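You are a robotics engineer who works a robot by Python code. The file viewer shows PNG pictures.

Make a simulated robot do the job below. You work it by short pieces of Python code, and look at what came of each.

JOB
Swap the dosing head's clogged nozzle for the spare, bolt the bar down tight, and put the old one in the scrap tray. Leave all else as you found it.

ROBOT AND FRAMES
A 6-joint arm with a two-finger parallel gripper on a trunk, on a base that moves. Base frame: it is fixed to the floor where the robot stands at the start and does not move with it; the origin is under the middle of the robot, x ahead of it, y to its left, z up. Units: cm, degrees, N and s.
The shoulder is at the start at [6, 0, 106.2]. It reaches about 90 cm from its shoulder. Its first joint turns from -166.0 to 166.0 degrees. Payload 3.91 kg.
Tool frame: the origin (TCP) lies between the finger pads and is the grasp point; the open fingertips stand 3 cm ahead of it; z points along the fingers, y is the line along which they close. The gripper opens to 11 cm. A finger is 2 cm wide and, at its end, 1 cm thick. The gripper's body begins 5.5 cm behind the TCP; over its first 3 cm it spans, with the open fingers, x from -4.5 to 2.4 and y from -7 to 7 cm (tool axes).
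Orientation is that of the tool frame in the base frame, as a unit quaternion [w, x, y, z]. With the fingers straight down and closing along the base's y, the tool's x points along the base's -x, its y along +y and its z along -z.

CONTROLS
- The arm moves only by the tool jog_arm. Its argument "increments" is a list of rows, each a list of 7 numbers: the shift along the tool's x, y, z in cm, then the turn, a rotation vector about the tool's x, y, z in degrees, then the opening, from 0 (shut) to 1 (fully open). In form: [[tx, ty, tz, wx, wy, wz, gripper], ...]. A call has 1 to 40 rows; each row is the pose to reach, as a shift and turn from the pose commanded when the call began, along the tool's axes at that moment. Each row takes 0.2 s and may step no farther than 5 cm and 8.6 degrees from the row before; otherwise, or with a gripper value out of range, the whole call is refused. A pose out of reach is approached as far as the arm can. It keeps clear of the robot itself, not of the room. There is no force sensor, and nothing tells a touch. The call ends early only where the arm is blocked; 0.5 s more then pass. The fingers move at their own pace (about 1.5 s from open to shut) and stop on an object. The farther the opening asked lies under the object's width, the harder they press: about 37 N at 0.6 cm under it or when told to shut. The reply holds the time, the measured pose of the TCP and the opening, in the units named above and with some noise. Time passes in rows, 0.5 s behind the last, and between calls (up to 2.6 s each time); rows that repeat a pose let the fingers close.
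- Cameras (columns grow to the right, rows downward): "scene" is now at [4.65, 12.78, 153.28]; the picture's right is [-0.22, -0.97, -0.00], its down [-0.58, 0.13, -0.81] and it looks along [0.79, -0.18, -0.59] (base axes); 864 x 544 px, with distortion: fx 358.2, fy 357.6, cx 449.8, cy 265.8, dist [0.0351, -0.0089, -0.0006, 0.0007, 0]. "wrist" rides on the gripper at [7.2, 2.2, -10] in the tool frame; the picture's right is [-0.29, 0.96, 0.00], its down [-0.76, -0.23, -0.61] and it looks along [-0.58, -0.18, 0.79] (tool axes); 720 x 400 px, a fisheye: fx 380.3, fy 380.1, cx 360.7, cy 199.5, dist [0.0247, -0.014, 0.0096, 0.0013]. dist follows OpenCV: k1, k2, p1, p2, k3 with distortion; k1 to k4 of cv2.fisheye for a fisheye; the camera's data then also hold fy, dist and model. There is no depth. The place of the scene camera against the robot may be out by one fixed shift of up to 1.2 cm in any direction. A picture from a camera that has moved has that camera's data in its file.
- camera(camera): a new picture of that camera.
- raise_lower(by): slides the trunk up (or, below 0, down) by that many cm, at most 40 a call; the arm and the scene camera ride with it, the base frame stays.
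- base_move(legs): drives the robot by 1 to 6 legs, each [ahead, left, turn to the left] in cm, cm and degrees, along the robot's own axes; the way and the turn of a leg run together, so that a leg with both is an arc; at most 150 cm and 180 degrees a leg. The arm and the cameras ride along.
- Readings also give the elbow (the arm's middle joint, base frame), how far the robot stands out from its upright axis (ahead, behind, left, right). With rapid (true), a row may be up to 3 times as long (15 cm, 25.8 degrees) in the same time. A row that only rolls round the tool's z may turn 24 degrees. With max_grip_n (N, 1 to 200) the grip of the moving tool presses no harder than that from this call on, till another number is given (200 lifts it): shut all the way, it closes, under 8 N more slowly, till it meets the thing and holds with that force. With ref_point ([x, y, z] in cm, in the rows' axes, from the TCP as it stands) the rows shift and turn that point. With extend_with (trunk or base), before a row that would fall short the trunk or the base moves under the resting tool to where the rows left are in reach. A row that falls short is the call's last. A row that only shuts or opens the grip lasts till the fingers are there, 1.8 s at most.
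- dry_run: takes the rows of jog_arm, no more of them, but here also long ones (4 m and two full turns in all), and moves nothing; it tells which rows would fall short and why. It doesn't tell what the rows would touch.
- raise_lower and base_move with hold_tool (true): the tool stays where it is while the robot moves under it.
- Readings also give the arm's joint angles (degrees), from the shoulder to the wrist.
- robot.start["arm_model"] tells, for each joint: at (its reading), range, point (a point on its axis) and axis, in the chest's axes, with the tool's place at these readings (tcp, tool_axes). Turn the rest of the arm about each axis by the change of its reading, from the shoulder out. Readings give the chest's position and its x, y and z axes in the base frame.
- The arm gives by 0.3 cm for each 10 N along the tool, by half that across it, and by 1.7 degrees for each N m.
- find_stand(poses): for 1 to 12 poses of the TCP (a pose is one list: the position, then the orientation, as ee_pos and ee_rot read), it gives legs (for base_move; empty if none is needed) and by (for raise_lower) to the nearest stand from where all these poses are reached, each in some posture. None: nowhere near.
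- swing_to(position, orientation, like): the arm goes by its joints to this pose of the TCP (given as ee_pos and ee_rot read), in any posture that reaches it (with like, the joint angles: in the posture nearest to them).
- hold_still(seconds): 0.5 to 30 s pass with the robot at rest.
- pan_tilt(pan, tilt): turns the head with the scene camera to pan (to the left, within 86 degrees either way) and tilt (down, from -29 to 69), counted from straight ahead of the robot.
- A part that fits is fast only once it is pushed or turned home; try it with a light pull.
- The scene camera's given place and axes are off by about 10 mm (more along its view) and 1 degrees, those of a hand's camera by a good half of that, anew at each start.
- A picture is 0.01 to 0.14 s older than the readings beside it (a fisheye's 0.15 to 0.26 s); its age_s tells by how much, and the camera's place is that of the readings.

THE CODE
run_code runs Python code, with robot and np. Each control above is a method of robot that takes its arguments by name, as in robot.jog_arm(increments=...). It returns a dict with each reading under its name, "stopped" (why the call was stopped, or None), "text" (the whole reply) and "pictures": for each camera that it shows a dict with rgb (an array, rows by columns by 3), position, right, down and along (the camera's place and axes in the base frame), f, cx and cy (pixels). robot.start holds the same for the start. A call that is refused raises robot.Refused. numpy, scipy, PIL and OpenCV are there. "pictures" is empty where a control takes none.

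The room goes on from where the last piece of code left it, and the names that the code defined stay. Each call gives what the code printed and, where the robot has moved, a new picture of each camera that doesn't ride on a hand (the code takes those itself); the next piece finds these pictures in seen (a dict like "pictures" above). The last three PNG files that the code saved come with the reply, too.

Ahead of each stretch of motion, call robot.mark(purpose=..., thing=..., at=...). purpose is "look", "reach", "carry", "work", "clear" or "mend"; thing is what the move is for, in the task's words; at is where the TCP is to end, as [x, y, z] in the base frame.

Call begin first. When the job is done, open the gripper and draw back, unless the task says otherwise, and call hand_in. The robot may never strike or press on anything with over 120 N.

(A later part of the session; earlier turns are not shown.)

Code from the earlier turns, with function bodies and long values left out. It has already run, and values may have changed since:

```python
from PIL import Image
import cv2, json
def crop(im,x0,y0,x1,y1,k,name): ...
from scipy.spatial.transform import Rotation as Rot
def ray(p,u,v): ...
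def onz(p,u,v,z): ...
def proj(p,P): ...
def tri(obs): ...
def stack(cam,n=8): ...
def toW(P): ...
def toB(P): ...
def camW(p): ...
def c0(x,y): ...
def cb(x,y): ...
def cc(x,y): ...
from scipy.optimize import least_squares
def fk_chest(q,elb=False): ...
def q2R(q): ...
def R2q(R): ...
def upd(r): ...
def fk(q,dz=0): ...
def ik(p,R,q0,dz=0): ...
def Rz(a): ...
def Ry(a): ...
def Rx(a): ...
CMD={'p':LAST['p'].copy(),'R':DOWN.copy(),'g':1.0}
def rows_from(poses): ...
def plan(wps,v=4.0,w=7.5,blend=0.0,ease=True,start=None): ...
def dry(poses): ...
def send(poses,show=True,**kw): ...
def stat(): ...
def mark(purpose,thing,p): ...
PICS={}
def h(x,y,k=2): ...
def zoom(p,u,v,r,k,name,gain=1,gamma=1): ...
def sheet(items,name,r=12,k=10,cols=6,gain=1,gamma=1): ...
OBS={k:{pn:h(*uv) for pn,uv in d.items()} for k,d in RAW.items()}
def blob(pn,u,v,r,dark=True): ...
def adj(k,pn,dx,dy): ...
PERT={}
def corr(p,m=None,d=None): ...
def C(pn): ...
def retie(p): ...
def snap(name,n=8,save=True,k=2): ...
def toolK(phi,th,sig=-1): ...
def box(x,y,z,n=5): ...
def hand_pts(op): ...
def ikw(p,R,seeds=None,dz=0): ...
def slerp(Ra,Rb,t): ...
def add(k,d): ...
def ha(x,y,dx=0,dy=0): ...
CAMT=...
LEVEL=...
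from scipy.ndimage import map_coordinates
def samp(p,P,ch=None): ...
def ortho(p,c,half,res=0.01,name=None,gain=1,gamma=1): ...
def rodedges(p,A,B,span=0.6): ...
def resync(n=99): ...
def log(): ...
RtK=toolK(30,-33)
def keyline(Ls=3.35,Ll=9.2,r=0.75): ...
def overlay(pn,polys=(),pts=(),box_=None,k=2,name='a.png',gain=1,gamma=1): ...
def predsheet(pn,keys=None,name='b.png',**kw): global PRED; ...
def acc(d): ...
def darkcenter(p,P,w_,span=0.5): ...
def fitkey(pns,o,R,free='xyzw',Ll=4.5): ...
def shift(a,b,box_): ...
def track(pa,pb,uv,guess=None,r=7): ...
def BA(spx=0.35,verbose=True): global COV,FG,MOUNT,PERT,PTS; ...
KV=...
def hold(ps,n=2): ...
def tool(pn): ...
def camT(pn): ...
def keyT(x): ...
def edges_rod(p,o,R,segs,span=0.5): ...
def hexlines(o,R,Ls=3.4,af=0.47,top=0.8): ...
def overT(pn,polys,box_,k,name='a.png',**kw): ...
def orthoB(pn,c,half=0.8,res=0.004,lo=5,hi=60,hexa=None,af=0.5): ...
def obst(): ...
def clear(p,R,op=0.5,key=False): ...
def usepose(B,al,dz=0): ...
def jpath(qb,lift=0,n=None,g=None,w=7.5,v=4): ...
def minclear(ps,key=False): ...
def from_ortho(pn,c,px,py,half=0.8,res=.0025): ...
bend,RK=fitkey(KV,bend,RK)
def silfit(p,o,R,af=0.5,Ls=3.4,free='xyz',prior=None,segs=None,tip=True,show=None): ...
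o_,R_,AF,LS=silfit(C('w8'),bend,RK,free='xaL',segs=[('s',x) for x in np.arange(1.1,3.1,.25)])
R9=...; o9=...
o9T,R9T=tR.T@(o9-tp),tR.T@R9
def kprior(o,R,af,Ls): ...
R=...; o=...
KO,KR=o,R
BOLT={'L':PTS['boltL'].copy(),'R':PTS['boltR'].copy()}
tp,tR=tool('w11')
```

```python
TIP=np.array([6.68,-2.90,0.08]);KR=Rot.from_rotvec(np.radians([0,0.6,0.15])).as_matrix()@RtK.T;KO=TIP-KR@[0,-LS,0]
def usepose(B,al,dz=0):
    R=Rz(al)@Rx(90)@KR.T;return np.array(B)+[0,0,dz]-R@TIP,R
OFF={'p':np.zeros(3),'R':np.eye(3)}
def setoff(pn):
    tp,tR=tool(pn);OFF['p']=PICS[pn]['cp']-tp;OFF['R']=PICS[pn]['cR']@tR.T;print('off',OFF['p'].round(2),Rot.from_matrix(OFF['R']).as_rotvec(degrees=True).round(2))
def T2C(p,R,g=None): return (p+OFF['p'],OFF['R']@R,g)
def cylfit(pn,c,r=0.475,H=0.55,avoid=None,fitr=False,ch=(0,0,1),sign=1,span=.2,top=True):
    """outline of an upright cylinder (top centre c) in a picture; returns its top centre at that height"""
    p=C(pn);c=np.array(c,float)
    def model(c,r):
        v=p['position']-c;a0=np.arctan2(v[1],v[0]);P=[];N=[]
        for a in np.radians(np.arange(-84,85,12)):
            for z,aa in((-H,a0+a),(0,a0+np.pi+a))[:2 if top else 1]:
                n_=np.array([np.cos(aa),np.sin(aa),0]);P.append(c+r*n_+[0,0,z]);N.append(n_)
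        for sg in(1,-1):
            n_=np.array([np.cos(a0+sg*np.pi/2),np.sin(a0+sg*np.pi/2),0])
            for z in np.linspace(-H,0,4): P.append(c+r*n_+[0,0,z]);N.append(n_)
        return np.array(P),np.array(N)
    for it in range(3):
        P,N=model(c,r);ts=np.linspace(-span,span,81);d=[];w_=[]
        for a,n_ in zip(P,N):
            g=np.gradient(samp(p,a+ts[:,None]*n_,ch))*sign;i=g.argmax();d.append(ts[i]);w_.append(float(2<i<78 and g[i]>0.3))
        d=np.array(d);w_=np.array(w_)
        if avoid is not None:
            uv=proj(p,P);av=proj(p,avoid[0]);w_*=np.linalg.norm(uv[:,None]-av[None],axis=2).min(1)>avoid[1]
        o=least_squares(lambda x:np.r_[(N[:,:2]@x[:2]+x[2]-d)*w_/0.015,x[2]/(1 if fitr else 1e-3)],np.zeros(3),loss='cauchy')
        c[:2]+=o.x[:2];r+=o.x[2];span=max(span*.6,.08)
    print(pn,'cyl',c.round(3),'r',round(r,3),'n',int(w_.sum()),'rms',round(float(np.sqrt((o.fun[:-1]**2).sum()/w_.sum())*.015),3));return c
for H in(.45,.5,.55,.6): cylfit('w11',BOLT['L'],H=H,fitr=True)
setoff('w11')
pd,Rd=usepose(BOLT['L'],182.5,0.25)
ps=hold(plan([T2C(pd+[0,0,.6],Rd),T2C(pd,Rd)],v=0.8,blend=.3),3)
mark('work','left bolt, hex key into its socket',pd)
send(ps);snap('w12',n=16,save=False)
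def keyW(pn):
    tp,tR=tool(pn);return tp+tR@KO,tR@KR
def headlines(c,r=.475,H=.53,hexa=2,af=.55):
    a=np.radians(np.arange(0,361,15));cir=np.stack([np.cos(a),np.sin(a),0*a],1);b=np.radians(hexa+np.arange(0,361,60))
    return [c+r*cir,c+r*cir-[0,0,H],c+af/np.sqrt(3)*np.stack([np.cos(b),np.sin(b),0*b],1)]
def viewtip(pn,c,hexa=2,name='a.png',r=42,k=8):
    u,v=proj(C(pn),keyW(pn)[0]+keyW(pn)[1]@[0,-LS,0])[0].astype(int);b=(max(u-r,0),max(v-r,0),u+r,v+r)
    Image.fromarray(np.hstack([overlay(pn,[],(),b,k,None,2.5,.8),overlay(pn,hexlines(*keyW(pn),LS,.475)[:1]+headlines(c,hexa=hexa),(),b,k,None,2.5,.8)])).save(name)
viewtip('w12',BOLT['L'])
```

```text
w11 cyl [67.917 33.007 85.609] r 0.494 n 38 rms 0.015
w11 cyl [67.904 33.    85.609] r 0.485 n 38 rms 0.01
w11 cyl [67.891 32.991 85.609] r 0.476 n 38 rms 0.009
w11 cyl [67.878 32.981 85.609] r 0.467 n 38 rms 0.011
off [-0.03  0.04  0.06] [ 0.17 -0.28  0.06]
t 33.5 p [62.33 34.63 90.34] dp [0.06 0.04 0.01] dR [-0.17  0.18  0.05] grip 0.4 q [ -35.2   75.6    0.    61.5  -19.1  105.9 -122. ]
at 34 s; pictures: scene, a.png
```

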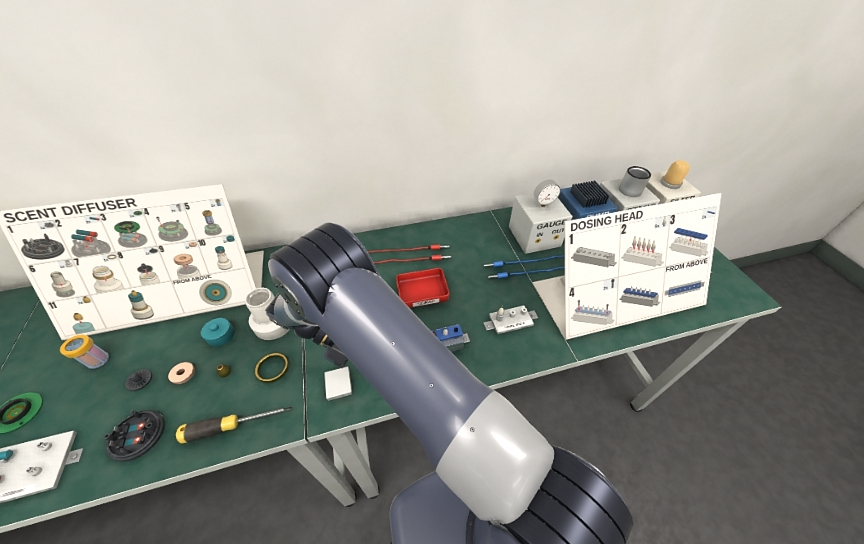

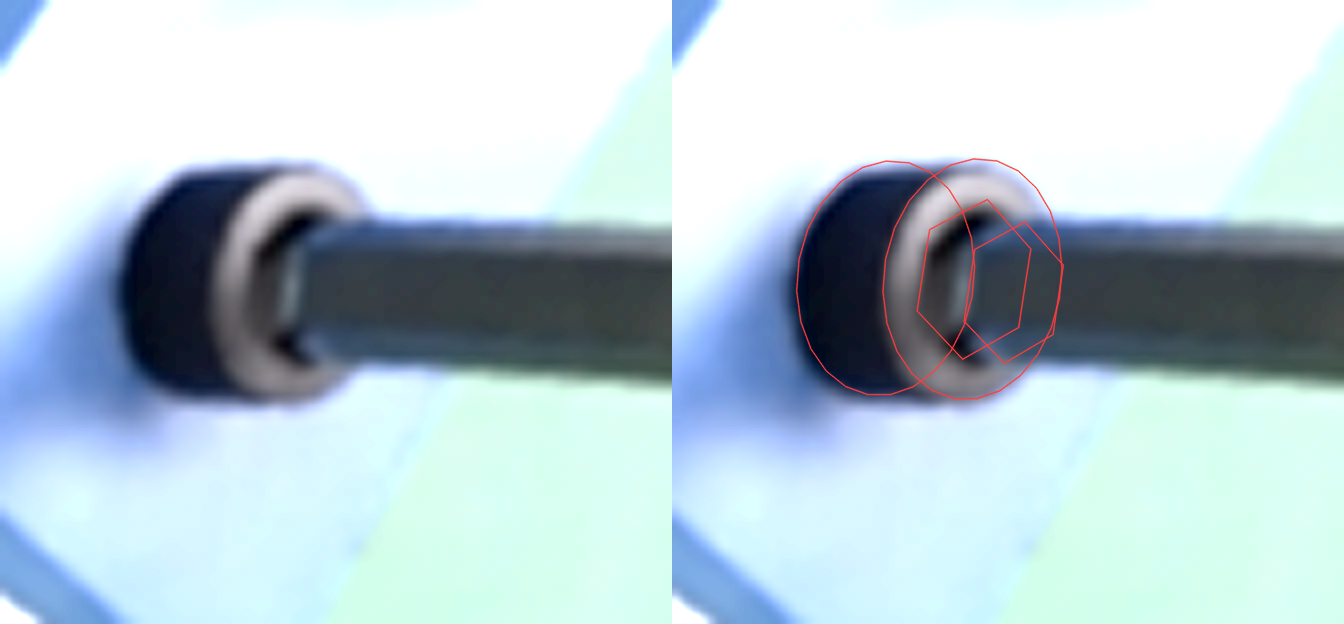

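```python
def tiperr(pn,B):
    o,R=keyW(pn);av=np.array([o+R@[0,-t,0] for t in np.arange(1.5,LS+.01,.1)])
    c=cylfit(pn,B,H=0.55,avoid=(av,11.5));tip=o+R@[0,-LS,0];print('tip-socket',(tip-c).round(3));return tip-c,c
e,c=tiperr('w12',BOLT['L'])
p1=CMD['p']-[e[0],e[1],0]
ps=[(p1-[0,0,.1],CMD['R'],0),(p1-[0,0,.25],CMD['R'],0),(p1-[0,0,.4],CMD['R'],0),(p1-[0,0,e[2]+.27],CMD['R'],0)]
send(hold(ps,2));snap('w13',n=16,save=False)
tiperr('w13',BOLT['L']);viewtip('w13',BOLT['L'])
```

```text
w12 cyl [67.878 33.024 85.609] r 0.476 n 30 rms 0.008
tip-socket [0.046 0.065 0.335]
t 34.8 p [62.31 34.58 89.88] dp [0.09 0.06 0.16] dR [-0.19 -0.24  0.05] grip 0.4 q [ -35.2   76.1    0.    61.3  -19.2  105.4 -121.5]
w13 cyl [67.855 33.017 85.609] r 0.483 n 30 rms 0.005
tip-socket [ 0.083  0.019 -0.083]
at 35 s; pictures: scene, a.png
```

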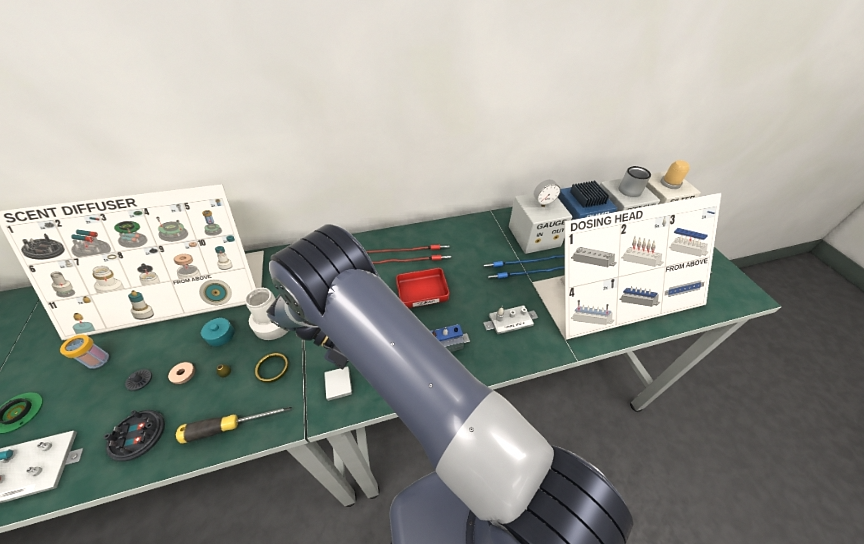

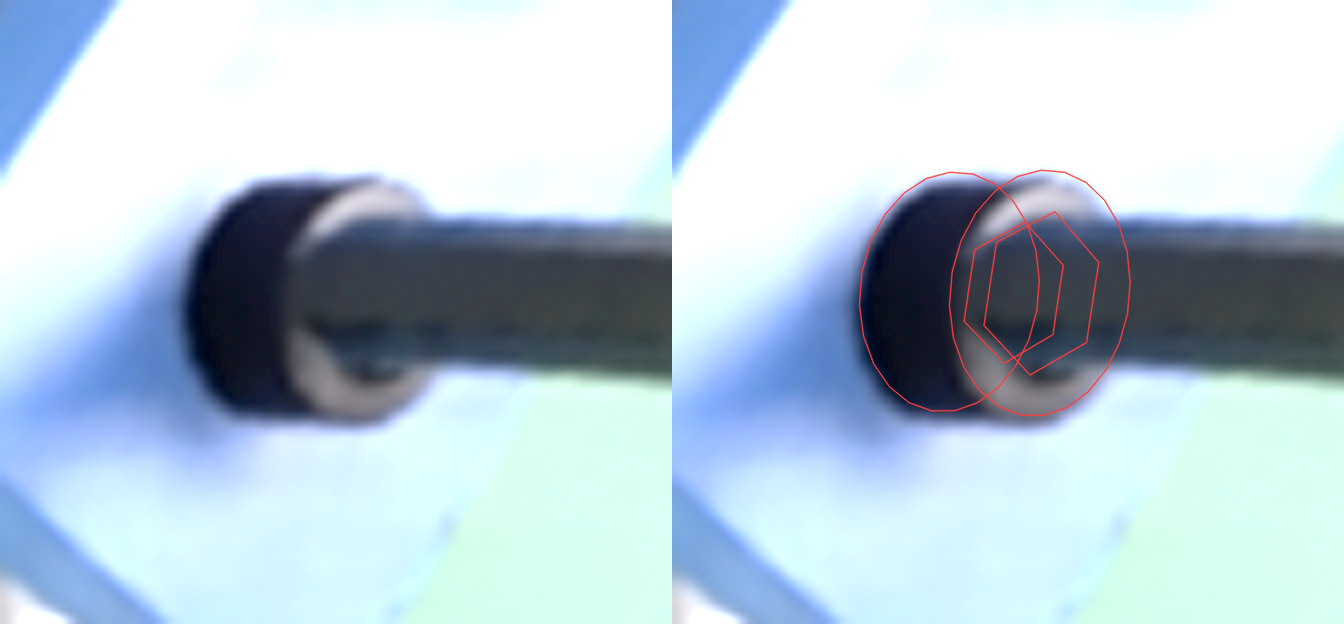

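```python
cT=corr(CAMT)['position'];rayT=(TIP-cT)/np.linalg.norm(TIP-cT)
TIP=TIP-rayT*0.10;KO=TIP-KR@[0,-LS,0]
e,c=tiperr('w13',BOLT['L'])
p1=CMD['p']+[-e[0],-e[1],0.3]
ps=[(CMD['p']+[0,0,.25],CMD['R'],0),(p1,CMD['R'],0)]
send(hold(ps,2));snap('w14',n=16,save=False)
e,c=tiperr('w14',BOLT['L']);viewtip('w14',BOLT['L'])
```

```text
w13 cyl [67.855 33.017 85.609] r 0.483 n 30 rms 0.005
tip-socket [ 0.136  0.062 -0.009]
t 35.7 p [62.02 34.51 90.02] dp [-0.07  0.05 -0.  ] dR [-0.26  0.16  0.1 ] grip 0.4 q [ -35.2   75.8    0.    61.9  -19.   105.4 -121.7]
w14 cyl [67.782 33.001 85.609] r 0.476 n 29 rms 0.01
tip-socket [-0.113  0.003  0.093]
at 36 s; pictures: scene, a.png
```

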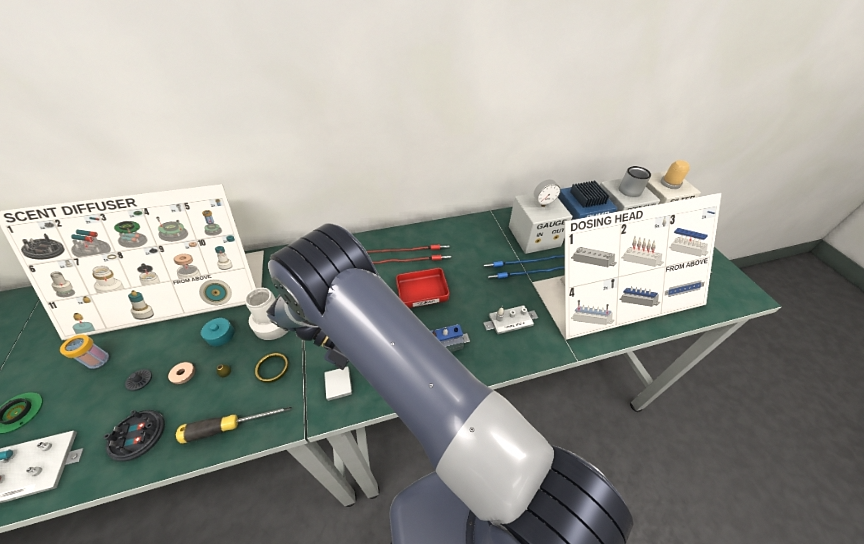

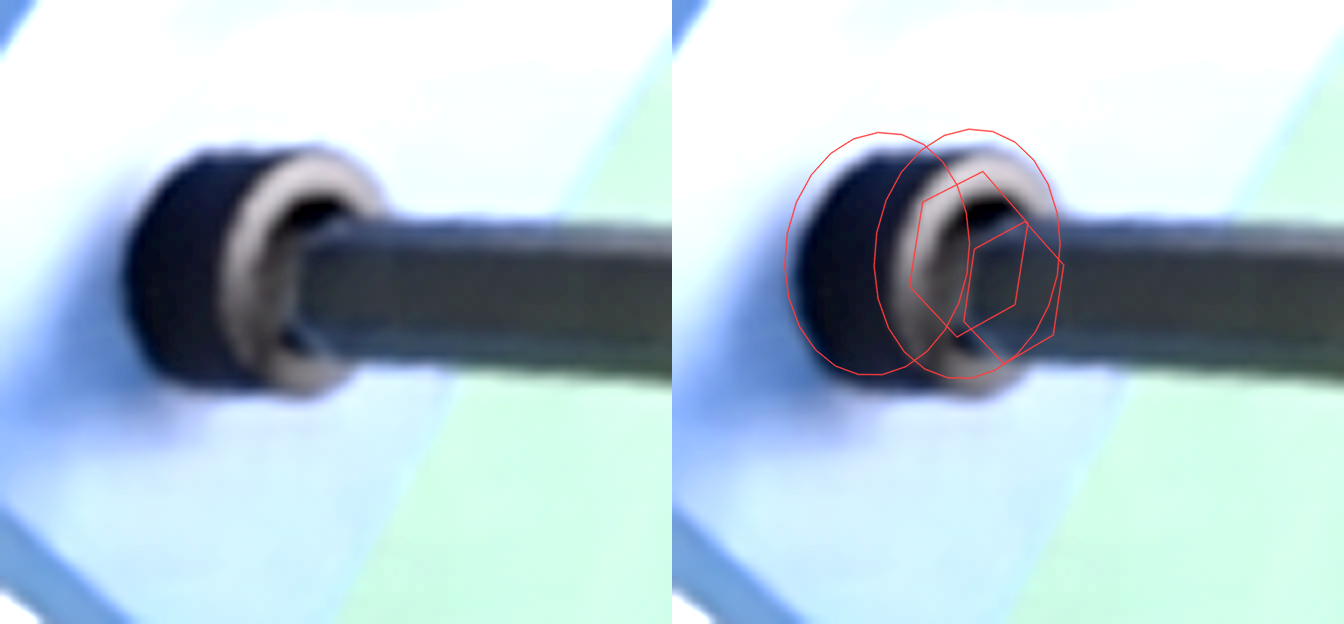

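```python
def locate(pn,ref,keys=None,r=6,sp=.07,sr=.08,maxd=6,quiet=False):
    PERT[pn]=np.zeros(6);K=[];UV=[]
    for k in keys or [k for k in OBS if ref in OBS[k] and k in PTS and not k.startswith('bolt')]:
        g=proj(C(pn),PTS[k])[0]
        if not(r<g[0]<719-r and r<g[1]<330): continue
        t=np.array(track(ref,pn,OBS[k][ref],g,r=r))
        if np.abs(t-g).max()<maxd: K.append(k);UV.append(t)
    X=np.array([PTS[k] for k in K]);UV=np.array(UV)
    # offsets of the reference view cancel the map's own small errors
    b=proj(C(ref),X)-np.array([OBS[k][ref] for k in K])
    f=lambda d:np.r_[((proj(corr(PICS[pn],None,d),X)-b-UV)/.25).ravel(),d[:3]/sp,d[3:]/sr]
    o=least_squares(f,np.zeros(6),loss='soft_l1');PERT[pn]=o.x
    if not quiet: print(pn,'pert',o.x.round(3),{k:float(np.abs(v).max().round(1)) for k,v in zip(K,o.fun[:-6].reshape(-1,2)*.25)})
for pn in('w12','w13','w14'):
    locate(pn,'w11');tiperr(pn,BOLT['L']);print('  true-cmd',(tool(pn)[0]-PICS[pn]['cp']).round(3))
```

```text
w12 pert [-0.028 -0.059 -0.05  -0.019  0.072 -0.026] {'barBL': 0.4, 'baseBL': 0.2, 'baseFL': 0.2, 'barFL': 3.2, 'tabL1': 0.1, 'tabL2': 1.1, 'blkBR': 0.5}
w12 cyl [67.879 32.989 85.609] r 0.476 n 30 rms 0.007
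tip-socket [0.063 0.078 0.351]
  true-cmd [ 0.031 -0.015 -0.038]
w13 pert [-0.019 -0.051 -0.057 -0.081  0.053 -0.09 ] {'barBL': 0.2, 'baseBL': 0.2, 'baseFL': 0.2, 'barFL': 4.1, 'tabL1': 0.1, 'tabL2': 1.4, 'blkBR': 0.3}
w13 cyl [67.873 32.986 85.609] r 0.476 n 30 rms 0.006
tip-socket [ 0.093  0.027 -0.069]
  true-cmd [0.067 0.007 0.1  ]
w14 pert [ 0.079 -0.019 -0.029 -0.019  0.052 -0.077] {'barBL': 0.7, 'baseBL': 0.2, 'baseFL': 0.3, 'barFL': 3.3, 'tabL1': 0.2, 'tabL2': 1.5, 'blkBR': 0.3}
w14 cyl [67.876 32.99  85.609] r 0.476 n 29 rms 0.008
tip-socket [-0.134 -0.014  0.059]
  true-cmd [ 0.008  0.028 -0.032]
at 36 s; pictures: none, as the robot has not moved
```

```python
TIP=TIP-rayT*0.07;KO=TIP-KR@[0,-LS,0]
e,c=tiperr('w14',BOLT['L'])
p1=CMD['p']+[-e[0],-e[1],0];R=CMD['R']
ps=[(p1,R,0),(p1-[0,0,.08],R,0),(p1-[0,0,.2],R,0),(p1-[0,0,e[2]+.27],R,0)]
send(hold(ps,2));snap('w15',n=16,save=False)
locate('w15','w11');e,c=tiperr('w15',BOLT['L']);viewtip('w15',BOLT['L']);print('true-cmd',(tool('w15')[0]-CMD['p']).round(3))
```

```text
w14 cyl [67.876 32.99  85.609] r 0.476 n 29 rms 0.008
tip-socket [-0.097  0.015  0.11 ]
t 37.0 p [62.18 34.56 89.83] dp [-0.    0.11  0.19] dR [-0.48 -0.51 -0.08] grip 0.4 q [ -35.2   76.2    0.    61.4  -19.2  105.3 -121.2]
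w15 pert [ 0.037 -0.03  -0.069 -0.035  0.104 -0.033] {'barBL': 0.4, 'baseBL': 0.3, 'baseFL': 0.3, 'barFL': 3.9, 'tabL1': 0.2, 'tabL2': 1.6, 'blkBR': 0.2}
w15 cyl [67.872 32.992 85.609] r 0.476 n 30 rms 0.006
tip-socket [ 0.073  0.024 -0.052]
true-cmd [0.036 0.084 0.118]
at 37 s; pictures: scene, a.png
```

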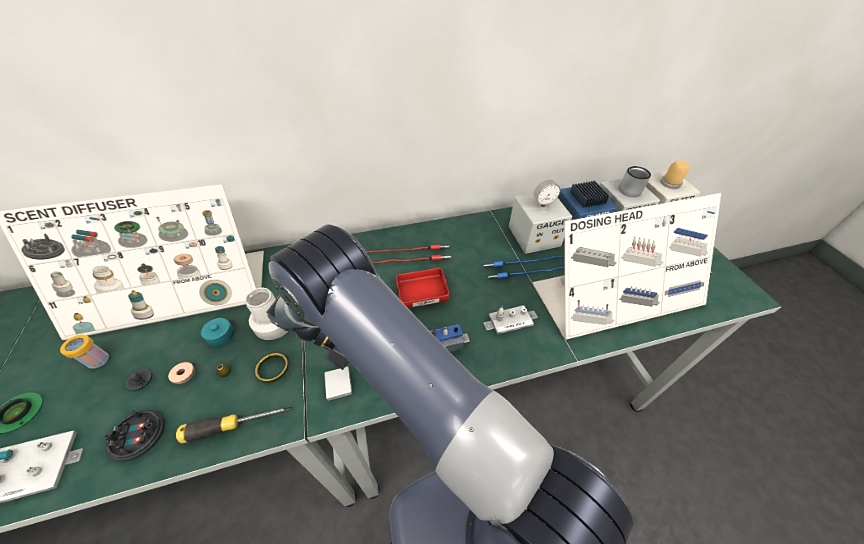

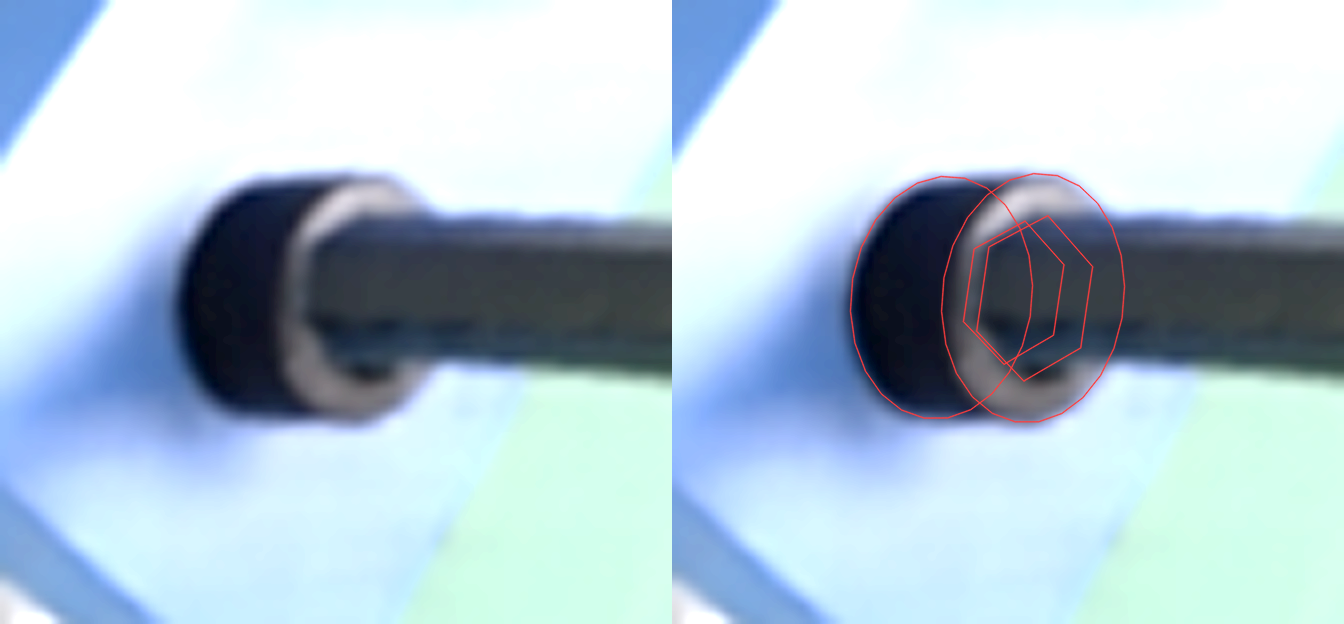

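```python
p0=CMD['p'].copy();R=CMD['R']
ps=[(p0+[-.05,-.01,.05],R,0),(p0+[-.1,-.02,.05],R,0),(p0+[-.1,-.02,-.02],R,0)]
send(hold(ps,2));snap('w16',n=16,save=False)
locate('w16','w11');e,c=tiperr('w16',BOLT['L']);viewtip('w16',BOLT['L']);print('true-cmd',(tool('w16')[0]-CMD['p']).round(3))
```

```text
t 38.1 p [62.25 34.38 89.78] dp [ 0.17 -0.05  0.16] dR [-0.25 -0.36  0.14] grip 0.4 q [ -35.2   76.     0.    61.7  -19.2  105.  -121.3]
w16 pert [-0.029  0.073 -0.04  -0.054  0.026 -0.117] {'barBL': 0.2, 'baseBL': 0.1, 'baseFL': 0.2, 'barFL': 4.2, 'tabL1': 0.1, 'tabL2': 1.6, 'blkBR': 0.2}
w16 cyl [67.885 32.99  85.609] r 0.476 n 30 rms 0.006
tip-socket [ 0.06  -0.022 -0.085]
true-cmd [0.136 0.027 0.117]
at 38 s; pictures: scene, a.png
```

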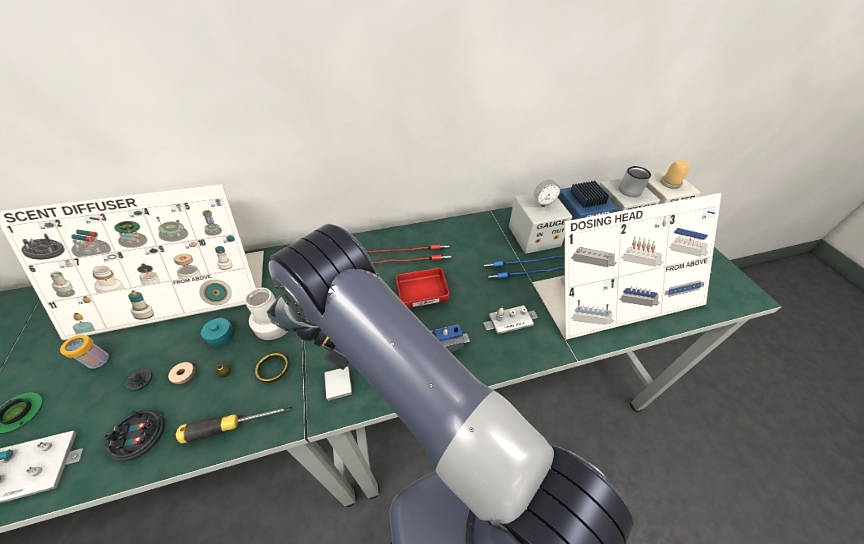

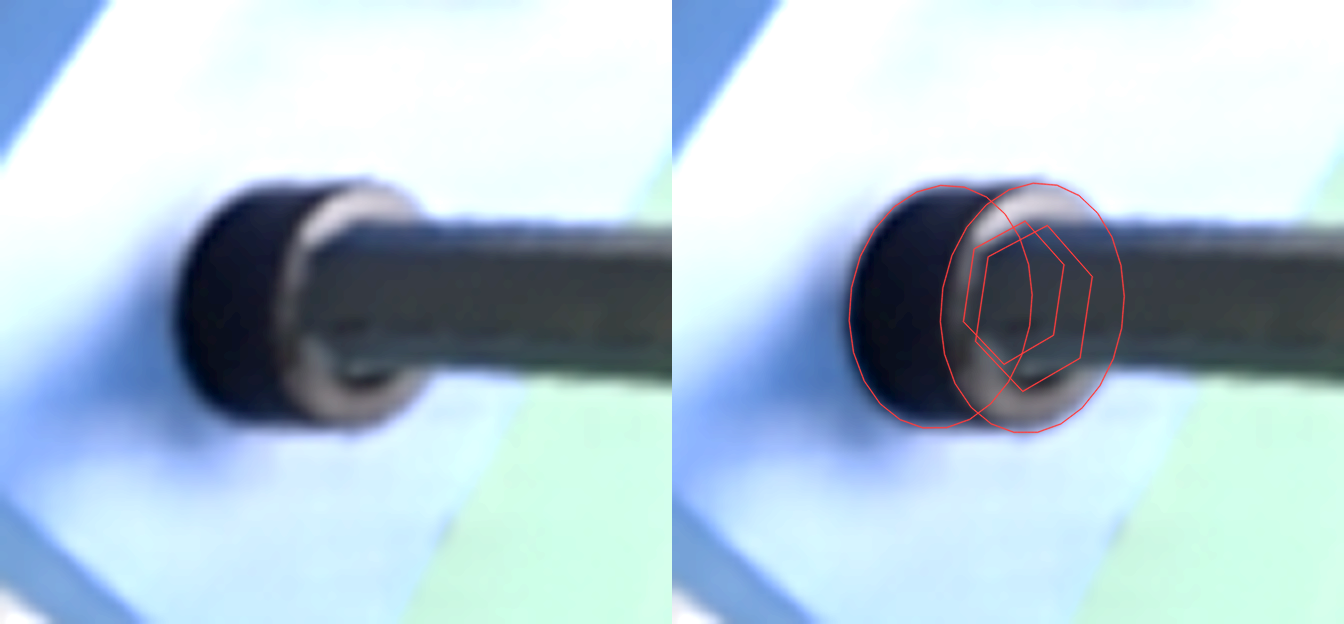

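```python
import matplotlib;matplotlib.use('Agg');import matplotlib.pyplot as plt
cL=np.array([67.877,32.99,85.609]);tiles=[];fig,ax=plt.subplots(figsize=(12,5))
for pn in('w12','w14','w13','w15','w16'):
    u,v=proj(C(pn),cL)[0];t=zoom(PICS[pn],u,v,19,12,None,gain=3,gamma=.9).copy();cv2.putText(t,pn,(3,16),0,.6,(255,0,0),2);tiles.append(t)
    xs=np.arange(-26,14,.25);g=PICS[pn]['rgb'][...,0].astype(float);ax.plot(xs,np.mean([map_coordinates(g,[v+dy+0*xs,u+xs],order=3) for dy in(-2,-1,0)],0),label=pn)
    print(pn,proj(C(pn),keyW(pn)[0]+keyW(pn)[1]@[0,-LS,0])[0]-[u,v])
ax.legend();ax.grid();ax.set_ylim(0,90);fig.savefig('b.png')
tiles.append(np.zeros_like(tiles[0]));Image.fromarray(np.vstack([np.hstack(tiles[:3]),np.hstack(tiles[3:])])).save('a.png')
```

```text
Traceback (most recent call last):
  File "code51", line 2, in <module>
    import matplotlib;matplotlib.use('Agg');import matplotlib.pyplot as plt
    ^^^^^^^^^^^^^^^^^
ModuleNotFoundError: No module named 'matplotlib'
at 38 s; pictures: none, as the robot has not moved
```

```python
cL=np.array([67.877,32.99,85.609]);tiles=[]
xs=np.arange(-14,0,1.);print(xs)
for pn in('w12','w14','w13','w15','w16'):
    u,v=proj(C(pn),cL)[0];t=zoom(PICS[pn],u,v,19,12,None,gain=3,gamma=.9).copy();cv2.putText(t,pn,(3,16),0,.6,(255,0,0),2);tiles.append(t)
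    g=PICS[pn]['rgb'][...,0].astype(float);print(pn,np.mean([map_coordinates(g,[v+dy+0*xs,u+xs],order=3) for dy in(-2,-1,0)],0).round(0),(proj(C(pn),keyW(pn)[0]+keyW(pn)[1]@[0,-LS,0])[0]-[u,v]).round(1))
tiles.append(np.zeros_like(tiles[0]));Image.fromarray(np.vstack([np.hstack(tiles[:3]),np.hstack(tiles[3:])])).save('a.png')
```

```text
[-14. -13. -12. -11. -10.  -9.  -8.  -7.  -6.  -5.  -4.  -3.  -2.  -1.]
w12 [ 3.  4.  5. 16. 33. 43. 45. 38. 21. 14. 14. 15. 23. 31.] [5.2 0.7]
w14 [ 3.  4.  9. 23. 41. 50. 44. 32. 21. 16. 17. 19. 18. 12.] [3.9 2.5]
w13 [ 4.  4.  5.  9. 12. 13. 14. 13. 13. 14. 15. 15. 15. 15.] [-3.4 -1.3]
w15 [ 2.  3.  4.  9. 15. 21. 21. 16. 12. 12. 12. 13. 14. 14.] [-2.8 -0.8]
w16 [ 3.  4.  6. 11. 18. 20. 15. 12. 11. 12. 12. 13. 14. 14.] [-2.7 -2. ]
at 38 s; pictures: a.png
```

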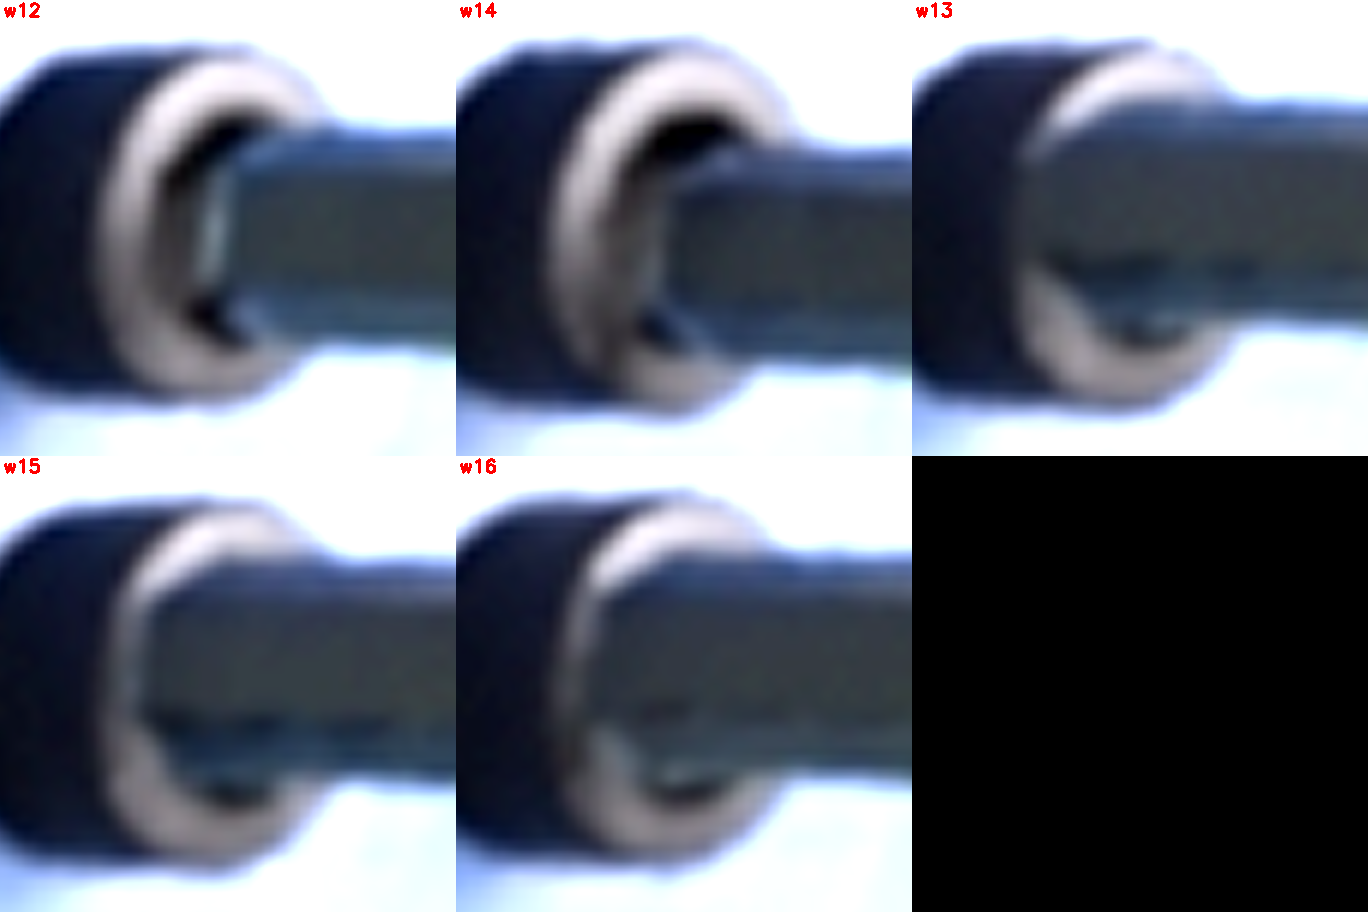

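```python
TIP=TIP-rayT*0.075;KO=TIP-KR@[0,-LS,0]
for pn in('w14','w15'): e,c=tiperr(pn,BOLT['L'])
e,c=tiperr('w14',BOLT['L']);R=CMD['R']
p1=PICS['w14']['cp']-[e[0],e[1],e[2]-0.08]
print(p1-CMD['p'])
send(hold([(p1,R,0)],2));snap('w17',n=16,save=False)
locate('w17','w11');e,c=tiperr('w17',BOLT['L']);viewtip('w17',BOLT['L']);print('true-cmd',(tool('w17')[0]-CMD['p']).round(3))
print((proj(C('w17'),keyW('w17')[0]+keyW('w17')[1]@[0,-LS,0])[0]-proj(C('w17'),c)[0]).round(1))
```

```text
w14 cyl [67.876 32.99  85.609] r 0.476 n 29 rms 0.008
tip-socket [-0.057  0.047  0.165]
w15 cyl [67.872 32.992 85.609] r 0.476 n 30 rms 0.006
tip-socket [0.113 0.056 0.003]
w14 cyl [67.876 32.99  85.609] r 0.476 n 29 rms 0.008
tip-socket [-0.057  0.047  0.165]
[ 0.06009245 -0.01177466  0.31502038]
t 38.8 p [62.13 34.44 89.88] dp [-0.02  0.02 -0.06] dR [-0.17  0.18  0.05] grip 0.4 q [ -35.1   75.9    0.    61.9  -19.1  105.3 -121.8]
w17 pert [ 0.04  -0.06  -0.02  -0.058  0.046 -0.089] {'barBL': 0.3, 'baseBL': 0.2, 'baseFL': 0.2, 'barFL': 4.3, 'tabL1': 0.1, 'tabL2': 1.6, 'blkBR': 0.2}
w17 cyl [67.878 32.99  85.609] r 0.476 n 29 rms 0.008
tip-socket [ 0.009 -0.067  0.031]
true-cmd [ 0.022 -0.038 -0.078]
[ 1.7 -1.9]
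at 39 s; pictures: scene, a.png
```

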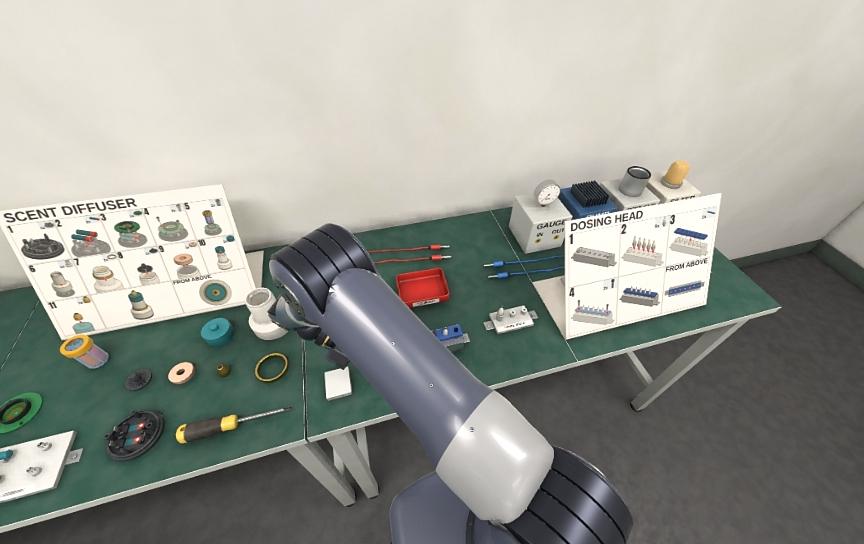

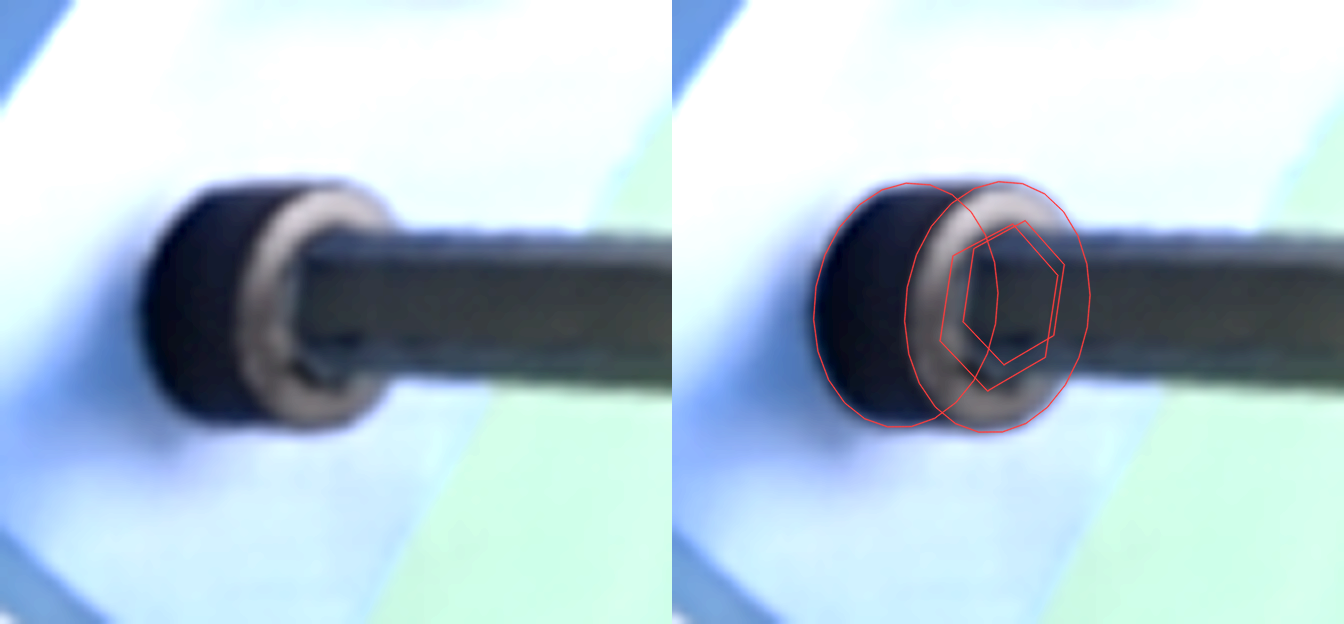

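```python
def keyupd(pn,show=True):
    """follow the key's small slips in the fingers: turn about the grip point and slide along it"""
    global KO,KR,TIP
    p=camT(pn);G=KO+KR@[6.6,0,0];segs=[('s',x) for x in (1.2,1.5,1.8,2.1,2.4)]+[('l',x) for x in (1.2,1.6,2.0,2.4)]
    for it in range(2):
        E=edges_rod(p,KO,KR,segs,0.42);A=[];b=[]
        for arm,t,P,wd in E:
            Pk=KO+KR@([t,0,0] if arm=='l' else [0,-t,0]);d=KR[:,0] if arm=='l' else KR[:,1];w_=np.cross(d,Pk-p['position']);w_/=np.linalg.norm(w_)
            if abs(wd-0.52)<0.09: A.append(np.r_[np.cross(Pk-G,w_),w_@KR[:,0]]);b.append((P-Pk)@w_)
        A=np.array(A);b=np.array(b)
        x=least_squares(lambda x:np.r_[(A@x-b)/0.012,x[:3]/np.radians([.3,1.5,.3]),x[3]/0.03],np.zeros(4),loss='soft_l1').x
        Rd=Rot.from_rotvec(x[:3]).as_matrix();KO=G+Rd@(KO-G)+x[3]*KR[:,0];KR=Rd@KR
    new=KO+KR@[0,-LS,0]
    if show: print('key n',len(b),'tip moved',(new-TIP).round(3),'turn from nominal',np.degrees(Rot.from_matrix(KR@RtK).as_rotvec()).round(2))
    TIP=new
keyupd('w17');e,c=tiperr('w17',BOLT['L']);R=CMD['R']
p1=CMD['p']-[e[0]*.5,e[1]*.5,0]
ps=[(p1-[0,0,z],R,0) for z in(.05,.12,.22,.35)]
send(hold(ps,2));snap('w18',n=16,save=False)
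locate('w18','w11');keyupd('w18');e,c=tiperr('w18',BOLT['L']);viewtip('w18',BOLT['L']);print('true-cmd',(tool('w18')[0]-CMD['p']).round(3))
```

```text
key n 6 tip moved [-0.015 -0.062  0.001] turn from nominal [-0.41  0.72 -0.26]
w17 cyl [67.877 32.989 85.609] r 0.476 n 30 rms 0.008
tip-socket [-0.005 -0.029 -0.018]
t 40.1 p [62.13 34.47 89.81] dp [-0.02  0.04  0.22] dR [-0.37 -0.17  0.01] grip 0.4 q [ -35.2   76.2    0.    61.6  -19.1  105.2 -121.3]
w18 pert [ 0.02  -0.05  -0.117 -0.064  0.062 -0.14 ] {'barBL': 0.4, 'baseBL': 0.1, 'baseFL': 0.3, 'barFL': 4.3, 'tabL1': 0.1, 'tabL2': 1.2, 'blkBR': 0.3}
key n 7 tip moved [0.002 0.002 0.009] turn from nominal [-0.38  0.63 -0.25]
w18 cyl [67.878 32.988 85.609] r 0.476 n 30 rms 0.006
tip-socket [-0.    -0.016 -0.148]
true-cmd [ 0.004 -0.007  0.105]
at 40 s; pictures: scene, a.png
```

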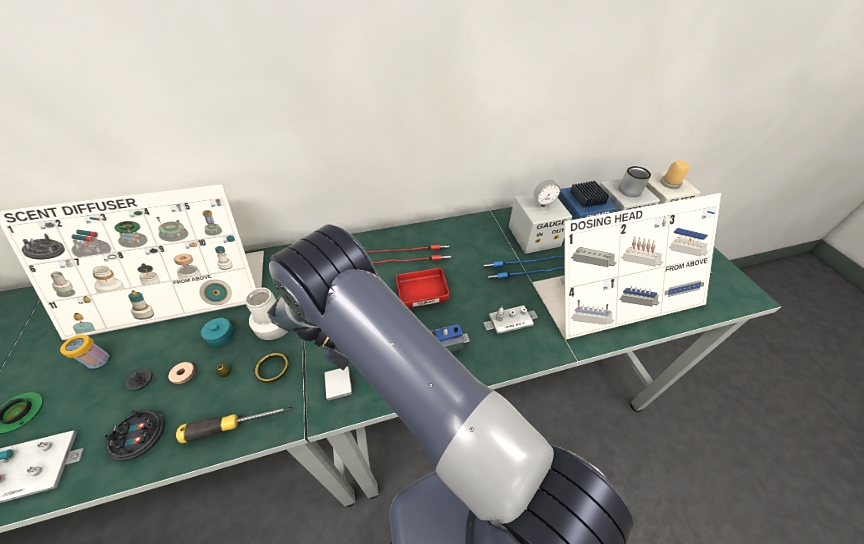

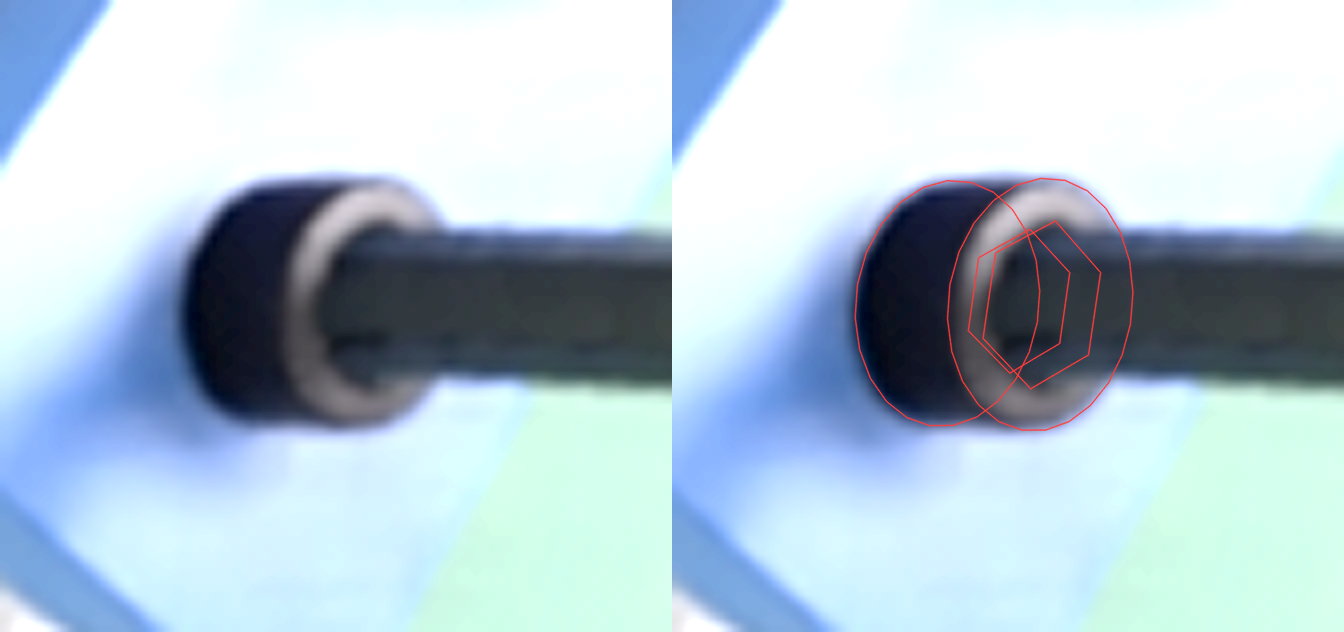

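```python
setoff('w17');OFF['p']=np.array([-.02,0.0,.055])
def free(): return CMD['p']-OFF['p'],OFF['R'].T@CMD['R']
def arc(B,dal,step=4,dz=0,start=None):
    p0,R0=start or free();n=max(1,int(np.ceil(abs(dal)/step)));out=[]
    for i in range(1,n+1):
        Rr=Rz(dal*i/n);out.append(T2C(B+Rr@(p0-B)+[0,0,dz*i/n],Rr@R0,0))
    return out
def azim(v): return np.degrees(np.arctan2(v[1],v[0]))%360
def report(pn,B,ref='w11',view=True):
    locate(pn,ref,quiet=True);keyupd(pn);e,c=tiperr(pn,B)
    tp,tR=tool(pn);fp,fR=free();o,R=keyW(pn);d=tp-fp
    G=KO+KR@[6.6,0,0];dG=tp+tR@G-(fp+fR@G)
    print('alpha key',azim(R[:,0]).round(1),'give at grip (a,up,n)',(R.T@dG).round(3),'give rot (a,up,n)',(R.T@Rot.from_matrix(tR@fR.T).as_rotvec(degrees=True)).round(2),'tilt',np.degrees(R[:2,1]).round(1))
    if view: viewtip(pn,c,hexa=azim(R[:,0]))
    return e,c
report('w18',cL,view=False)
mark('work','left bolt, loosen with the hex key',arc(cL,60)[-1][0])
send(hold(arc(cL,6,2),2));snap('w19',n=12,save=False);report('w19',cL);
```

```text
off [-0.02  0.04  0.08] [ 0.22 -0.23  0.04]
key n 7 tip moved [-0.001  0.     0.001] turn from nominal [-0.36  0.62 -0.26]
w18 cyl [67.878 32.989 85.609] r 0.476 n 30 rms 0.007
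tip-socket [-0.002 -0.017 -0.148]
alpha key 182.7 give at grip (a,up,n) [ 0.014  0.161 -0.009] give rot (a,up,n) [ 0.22 -0.09 -0.33] tilt [0.1 0.4]
t 41.2 p [62.   33.74 89.55] dp [-0.03 -0.08 -0.04] dR [-0.48  0.3  -0.31] grip 0.4 q [ -36.5   75.5    0.    64.3  -23.   102.6 -123.8]
key n 7 tip moved [-0.008 -0.027 -0.006] turn from nominal [-0.48  0.7  -0.46]
w19 cyl [67.876 32.966 85.609] r 0.477 n 30 rms 0.008
tip-socket [ 0.03  0.02 -0.34]
alpha key 188.6 give at grip (a,up,n) [-0.043  0.039  0.011] give rot (a,up,n) [ 0.25 -0.36  0.1 ] tilt [0.6 0.5]
at 41 s; pictures: scene, a.png
```

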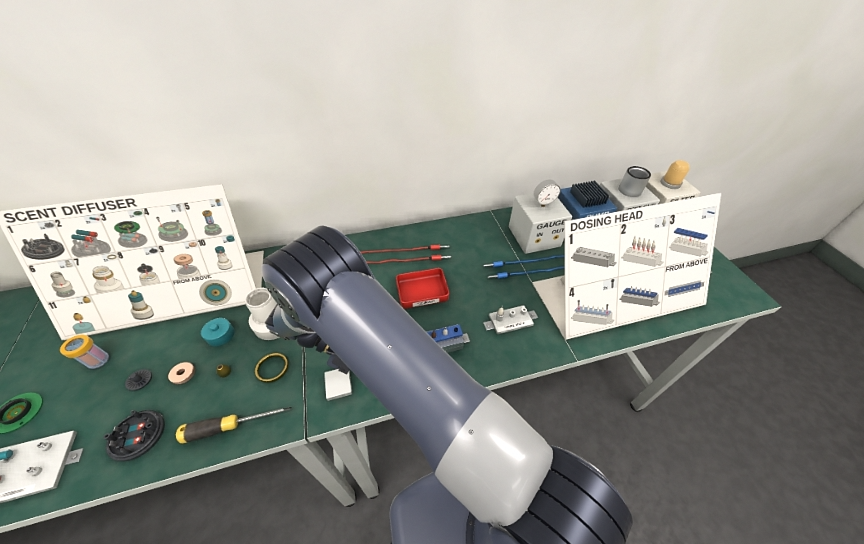

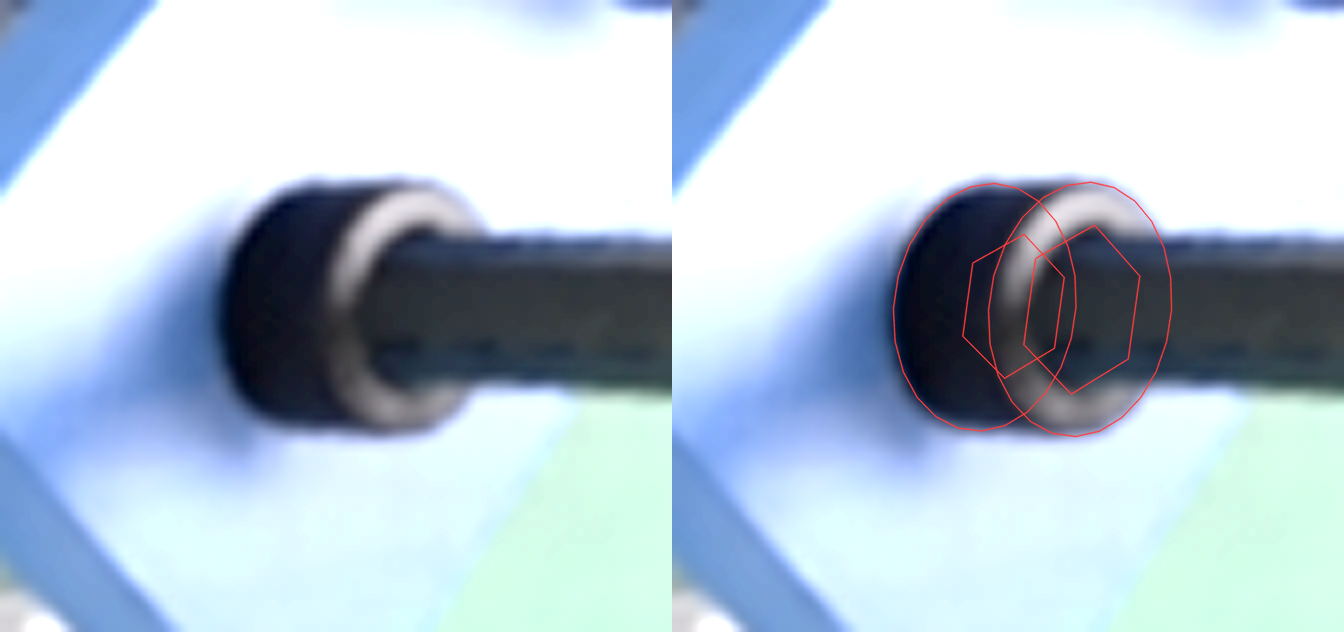

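```python
send(hold(arc(cL,8,2.7,dz=-0.06),2));snap('w20',n=12,save=False);report('w20',cL,'w19' if False else 'w11');
```

```text
t 42.3 p [62.   32.94 89.54] dp [ 0.04 -0.07  0.01] dR [-0.44  0.01 -0.11] grip 0.4 q [ -38.4   73.8    0.    69.   -28.3   98.  -125.9]
key n 9 tip moved [-0.005  0.031 -0.013] turn from nominal [-0.22  0.77 -0.27]
w20 cyl [67.879 32.933 85.609] r 0.488 n 31 rms 0.007
tip-socket [ 0.072  0.085 -0.206]
alpha key 196.4 give at grip (a,up,n) [-0.076  0.168  0.052] give rot (a,up,n) [ 0.28 -0.55 -0.17] tilt [0.  0.3]
at 42 s; pictures: scene, a.png
```

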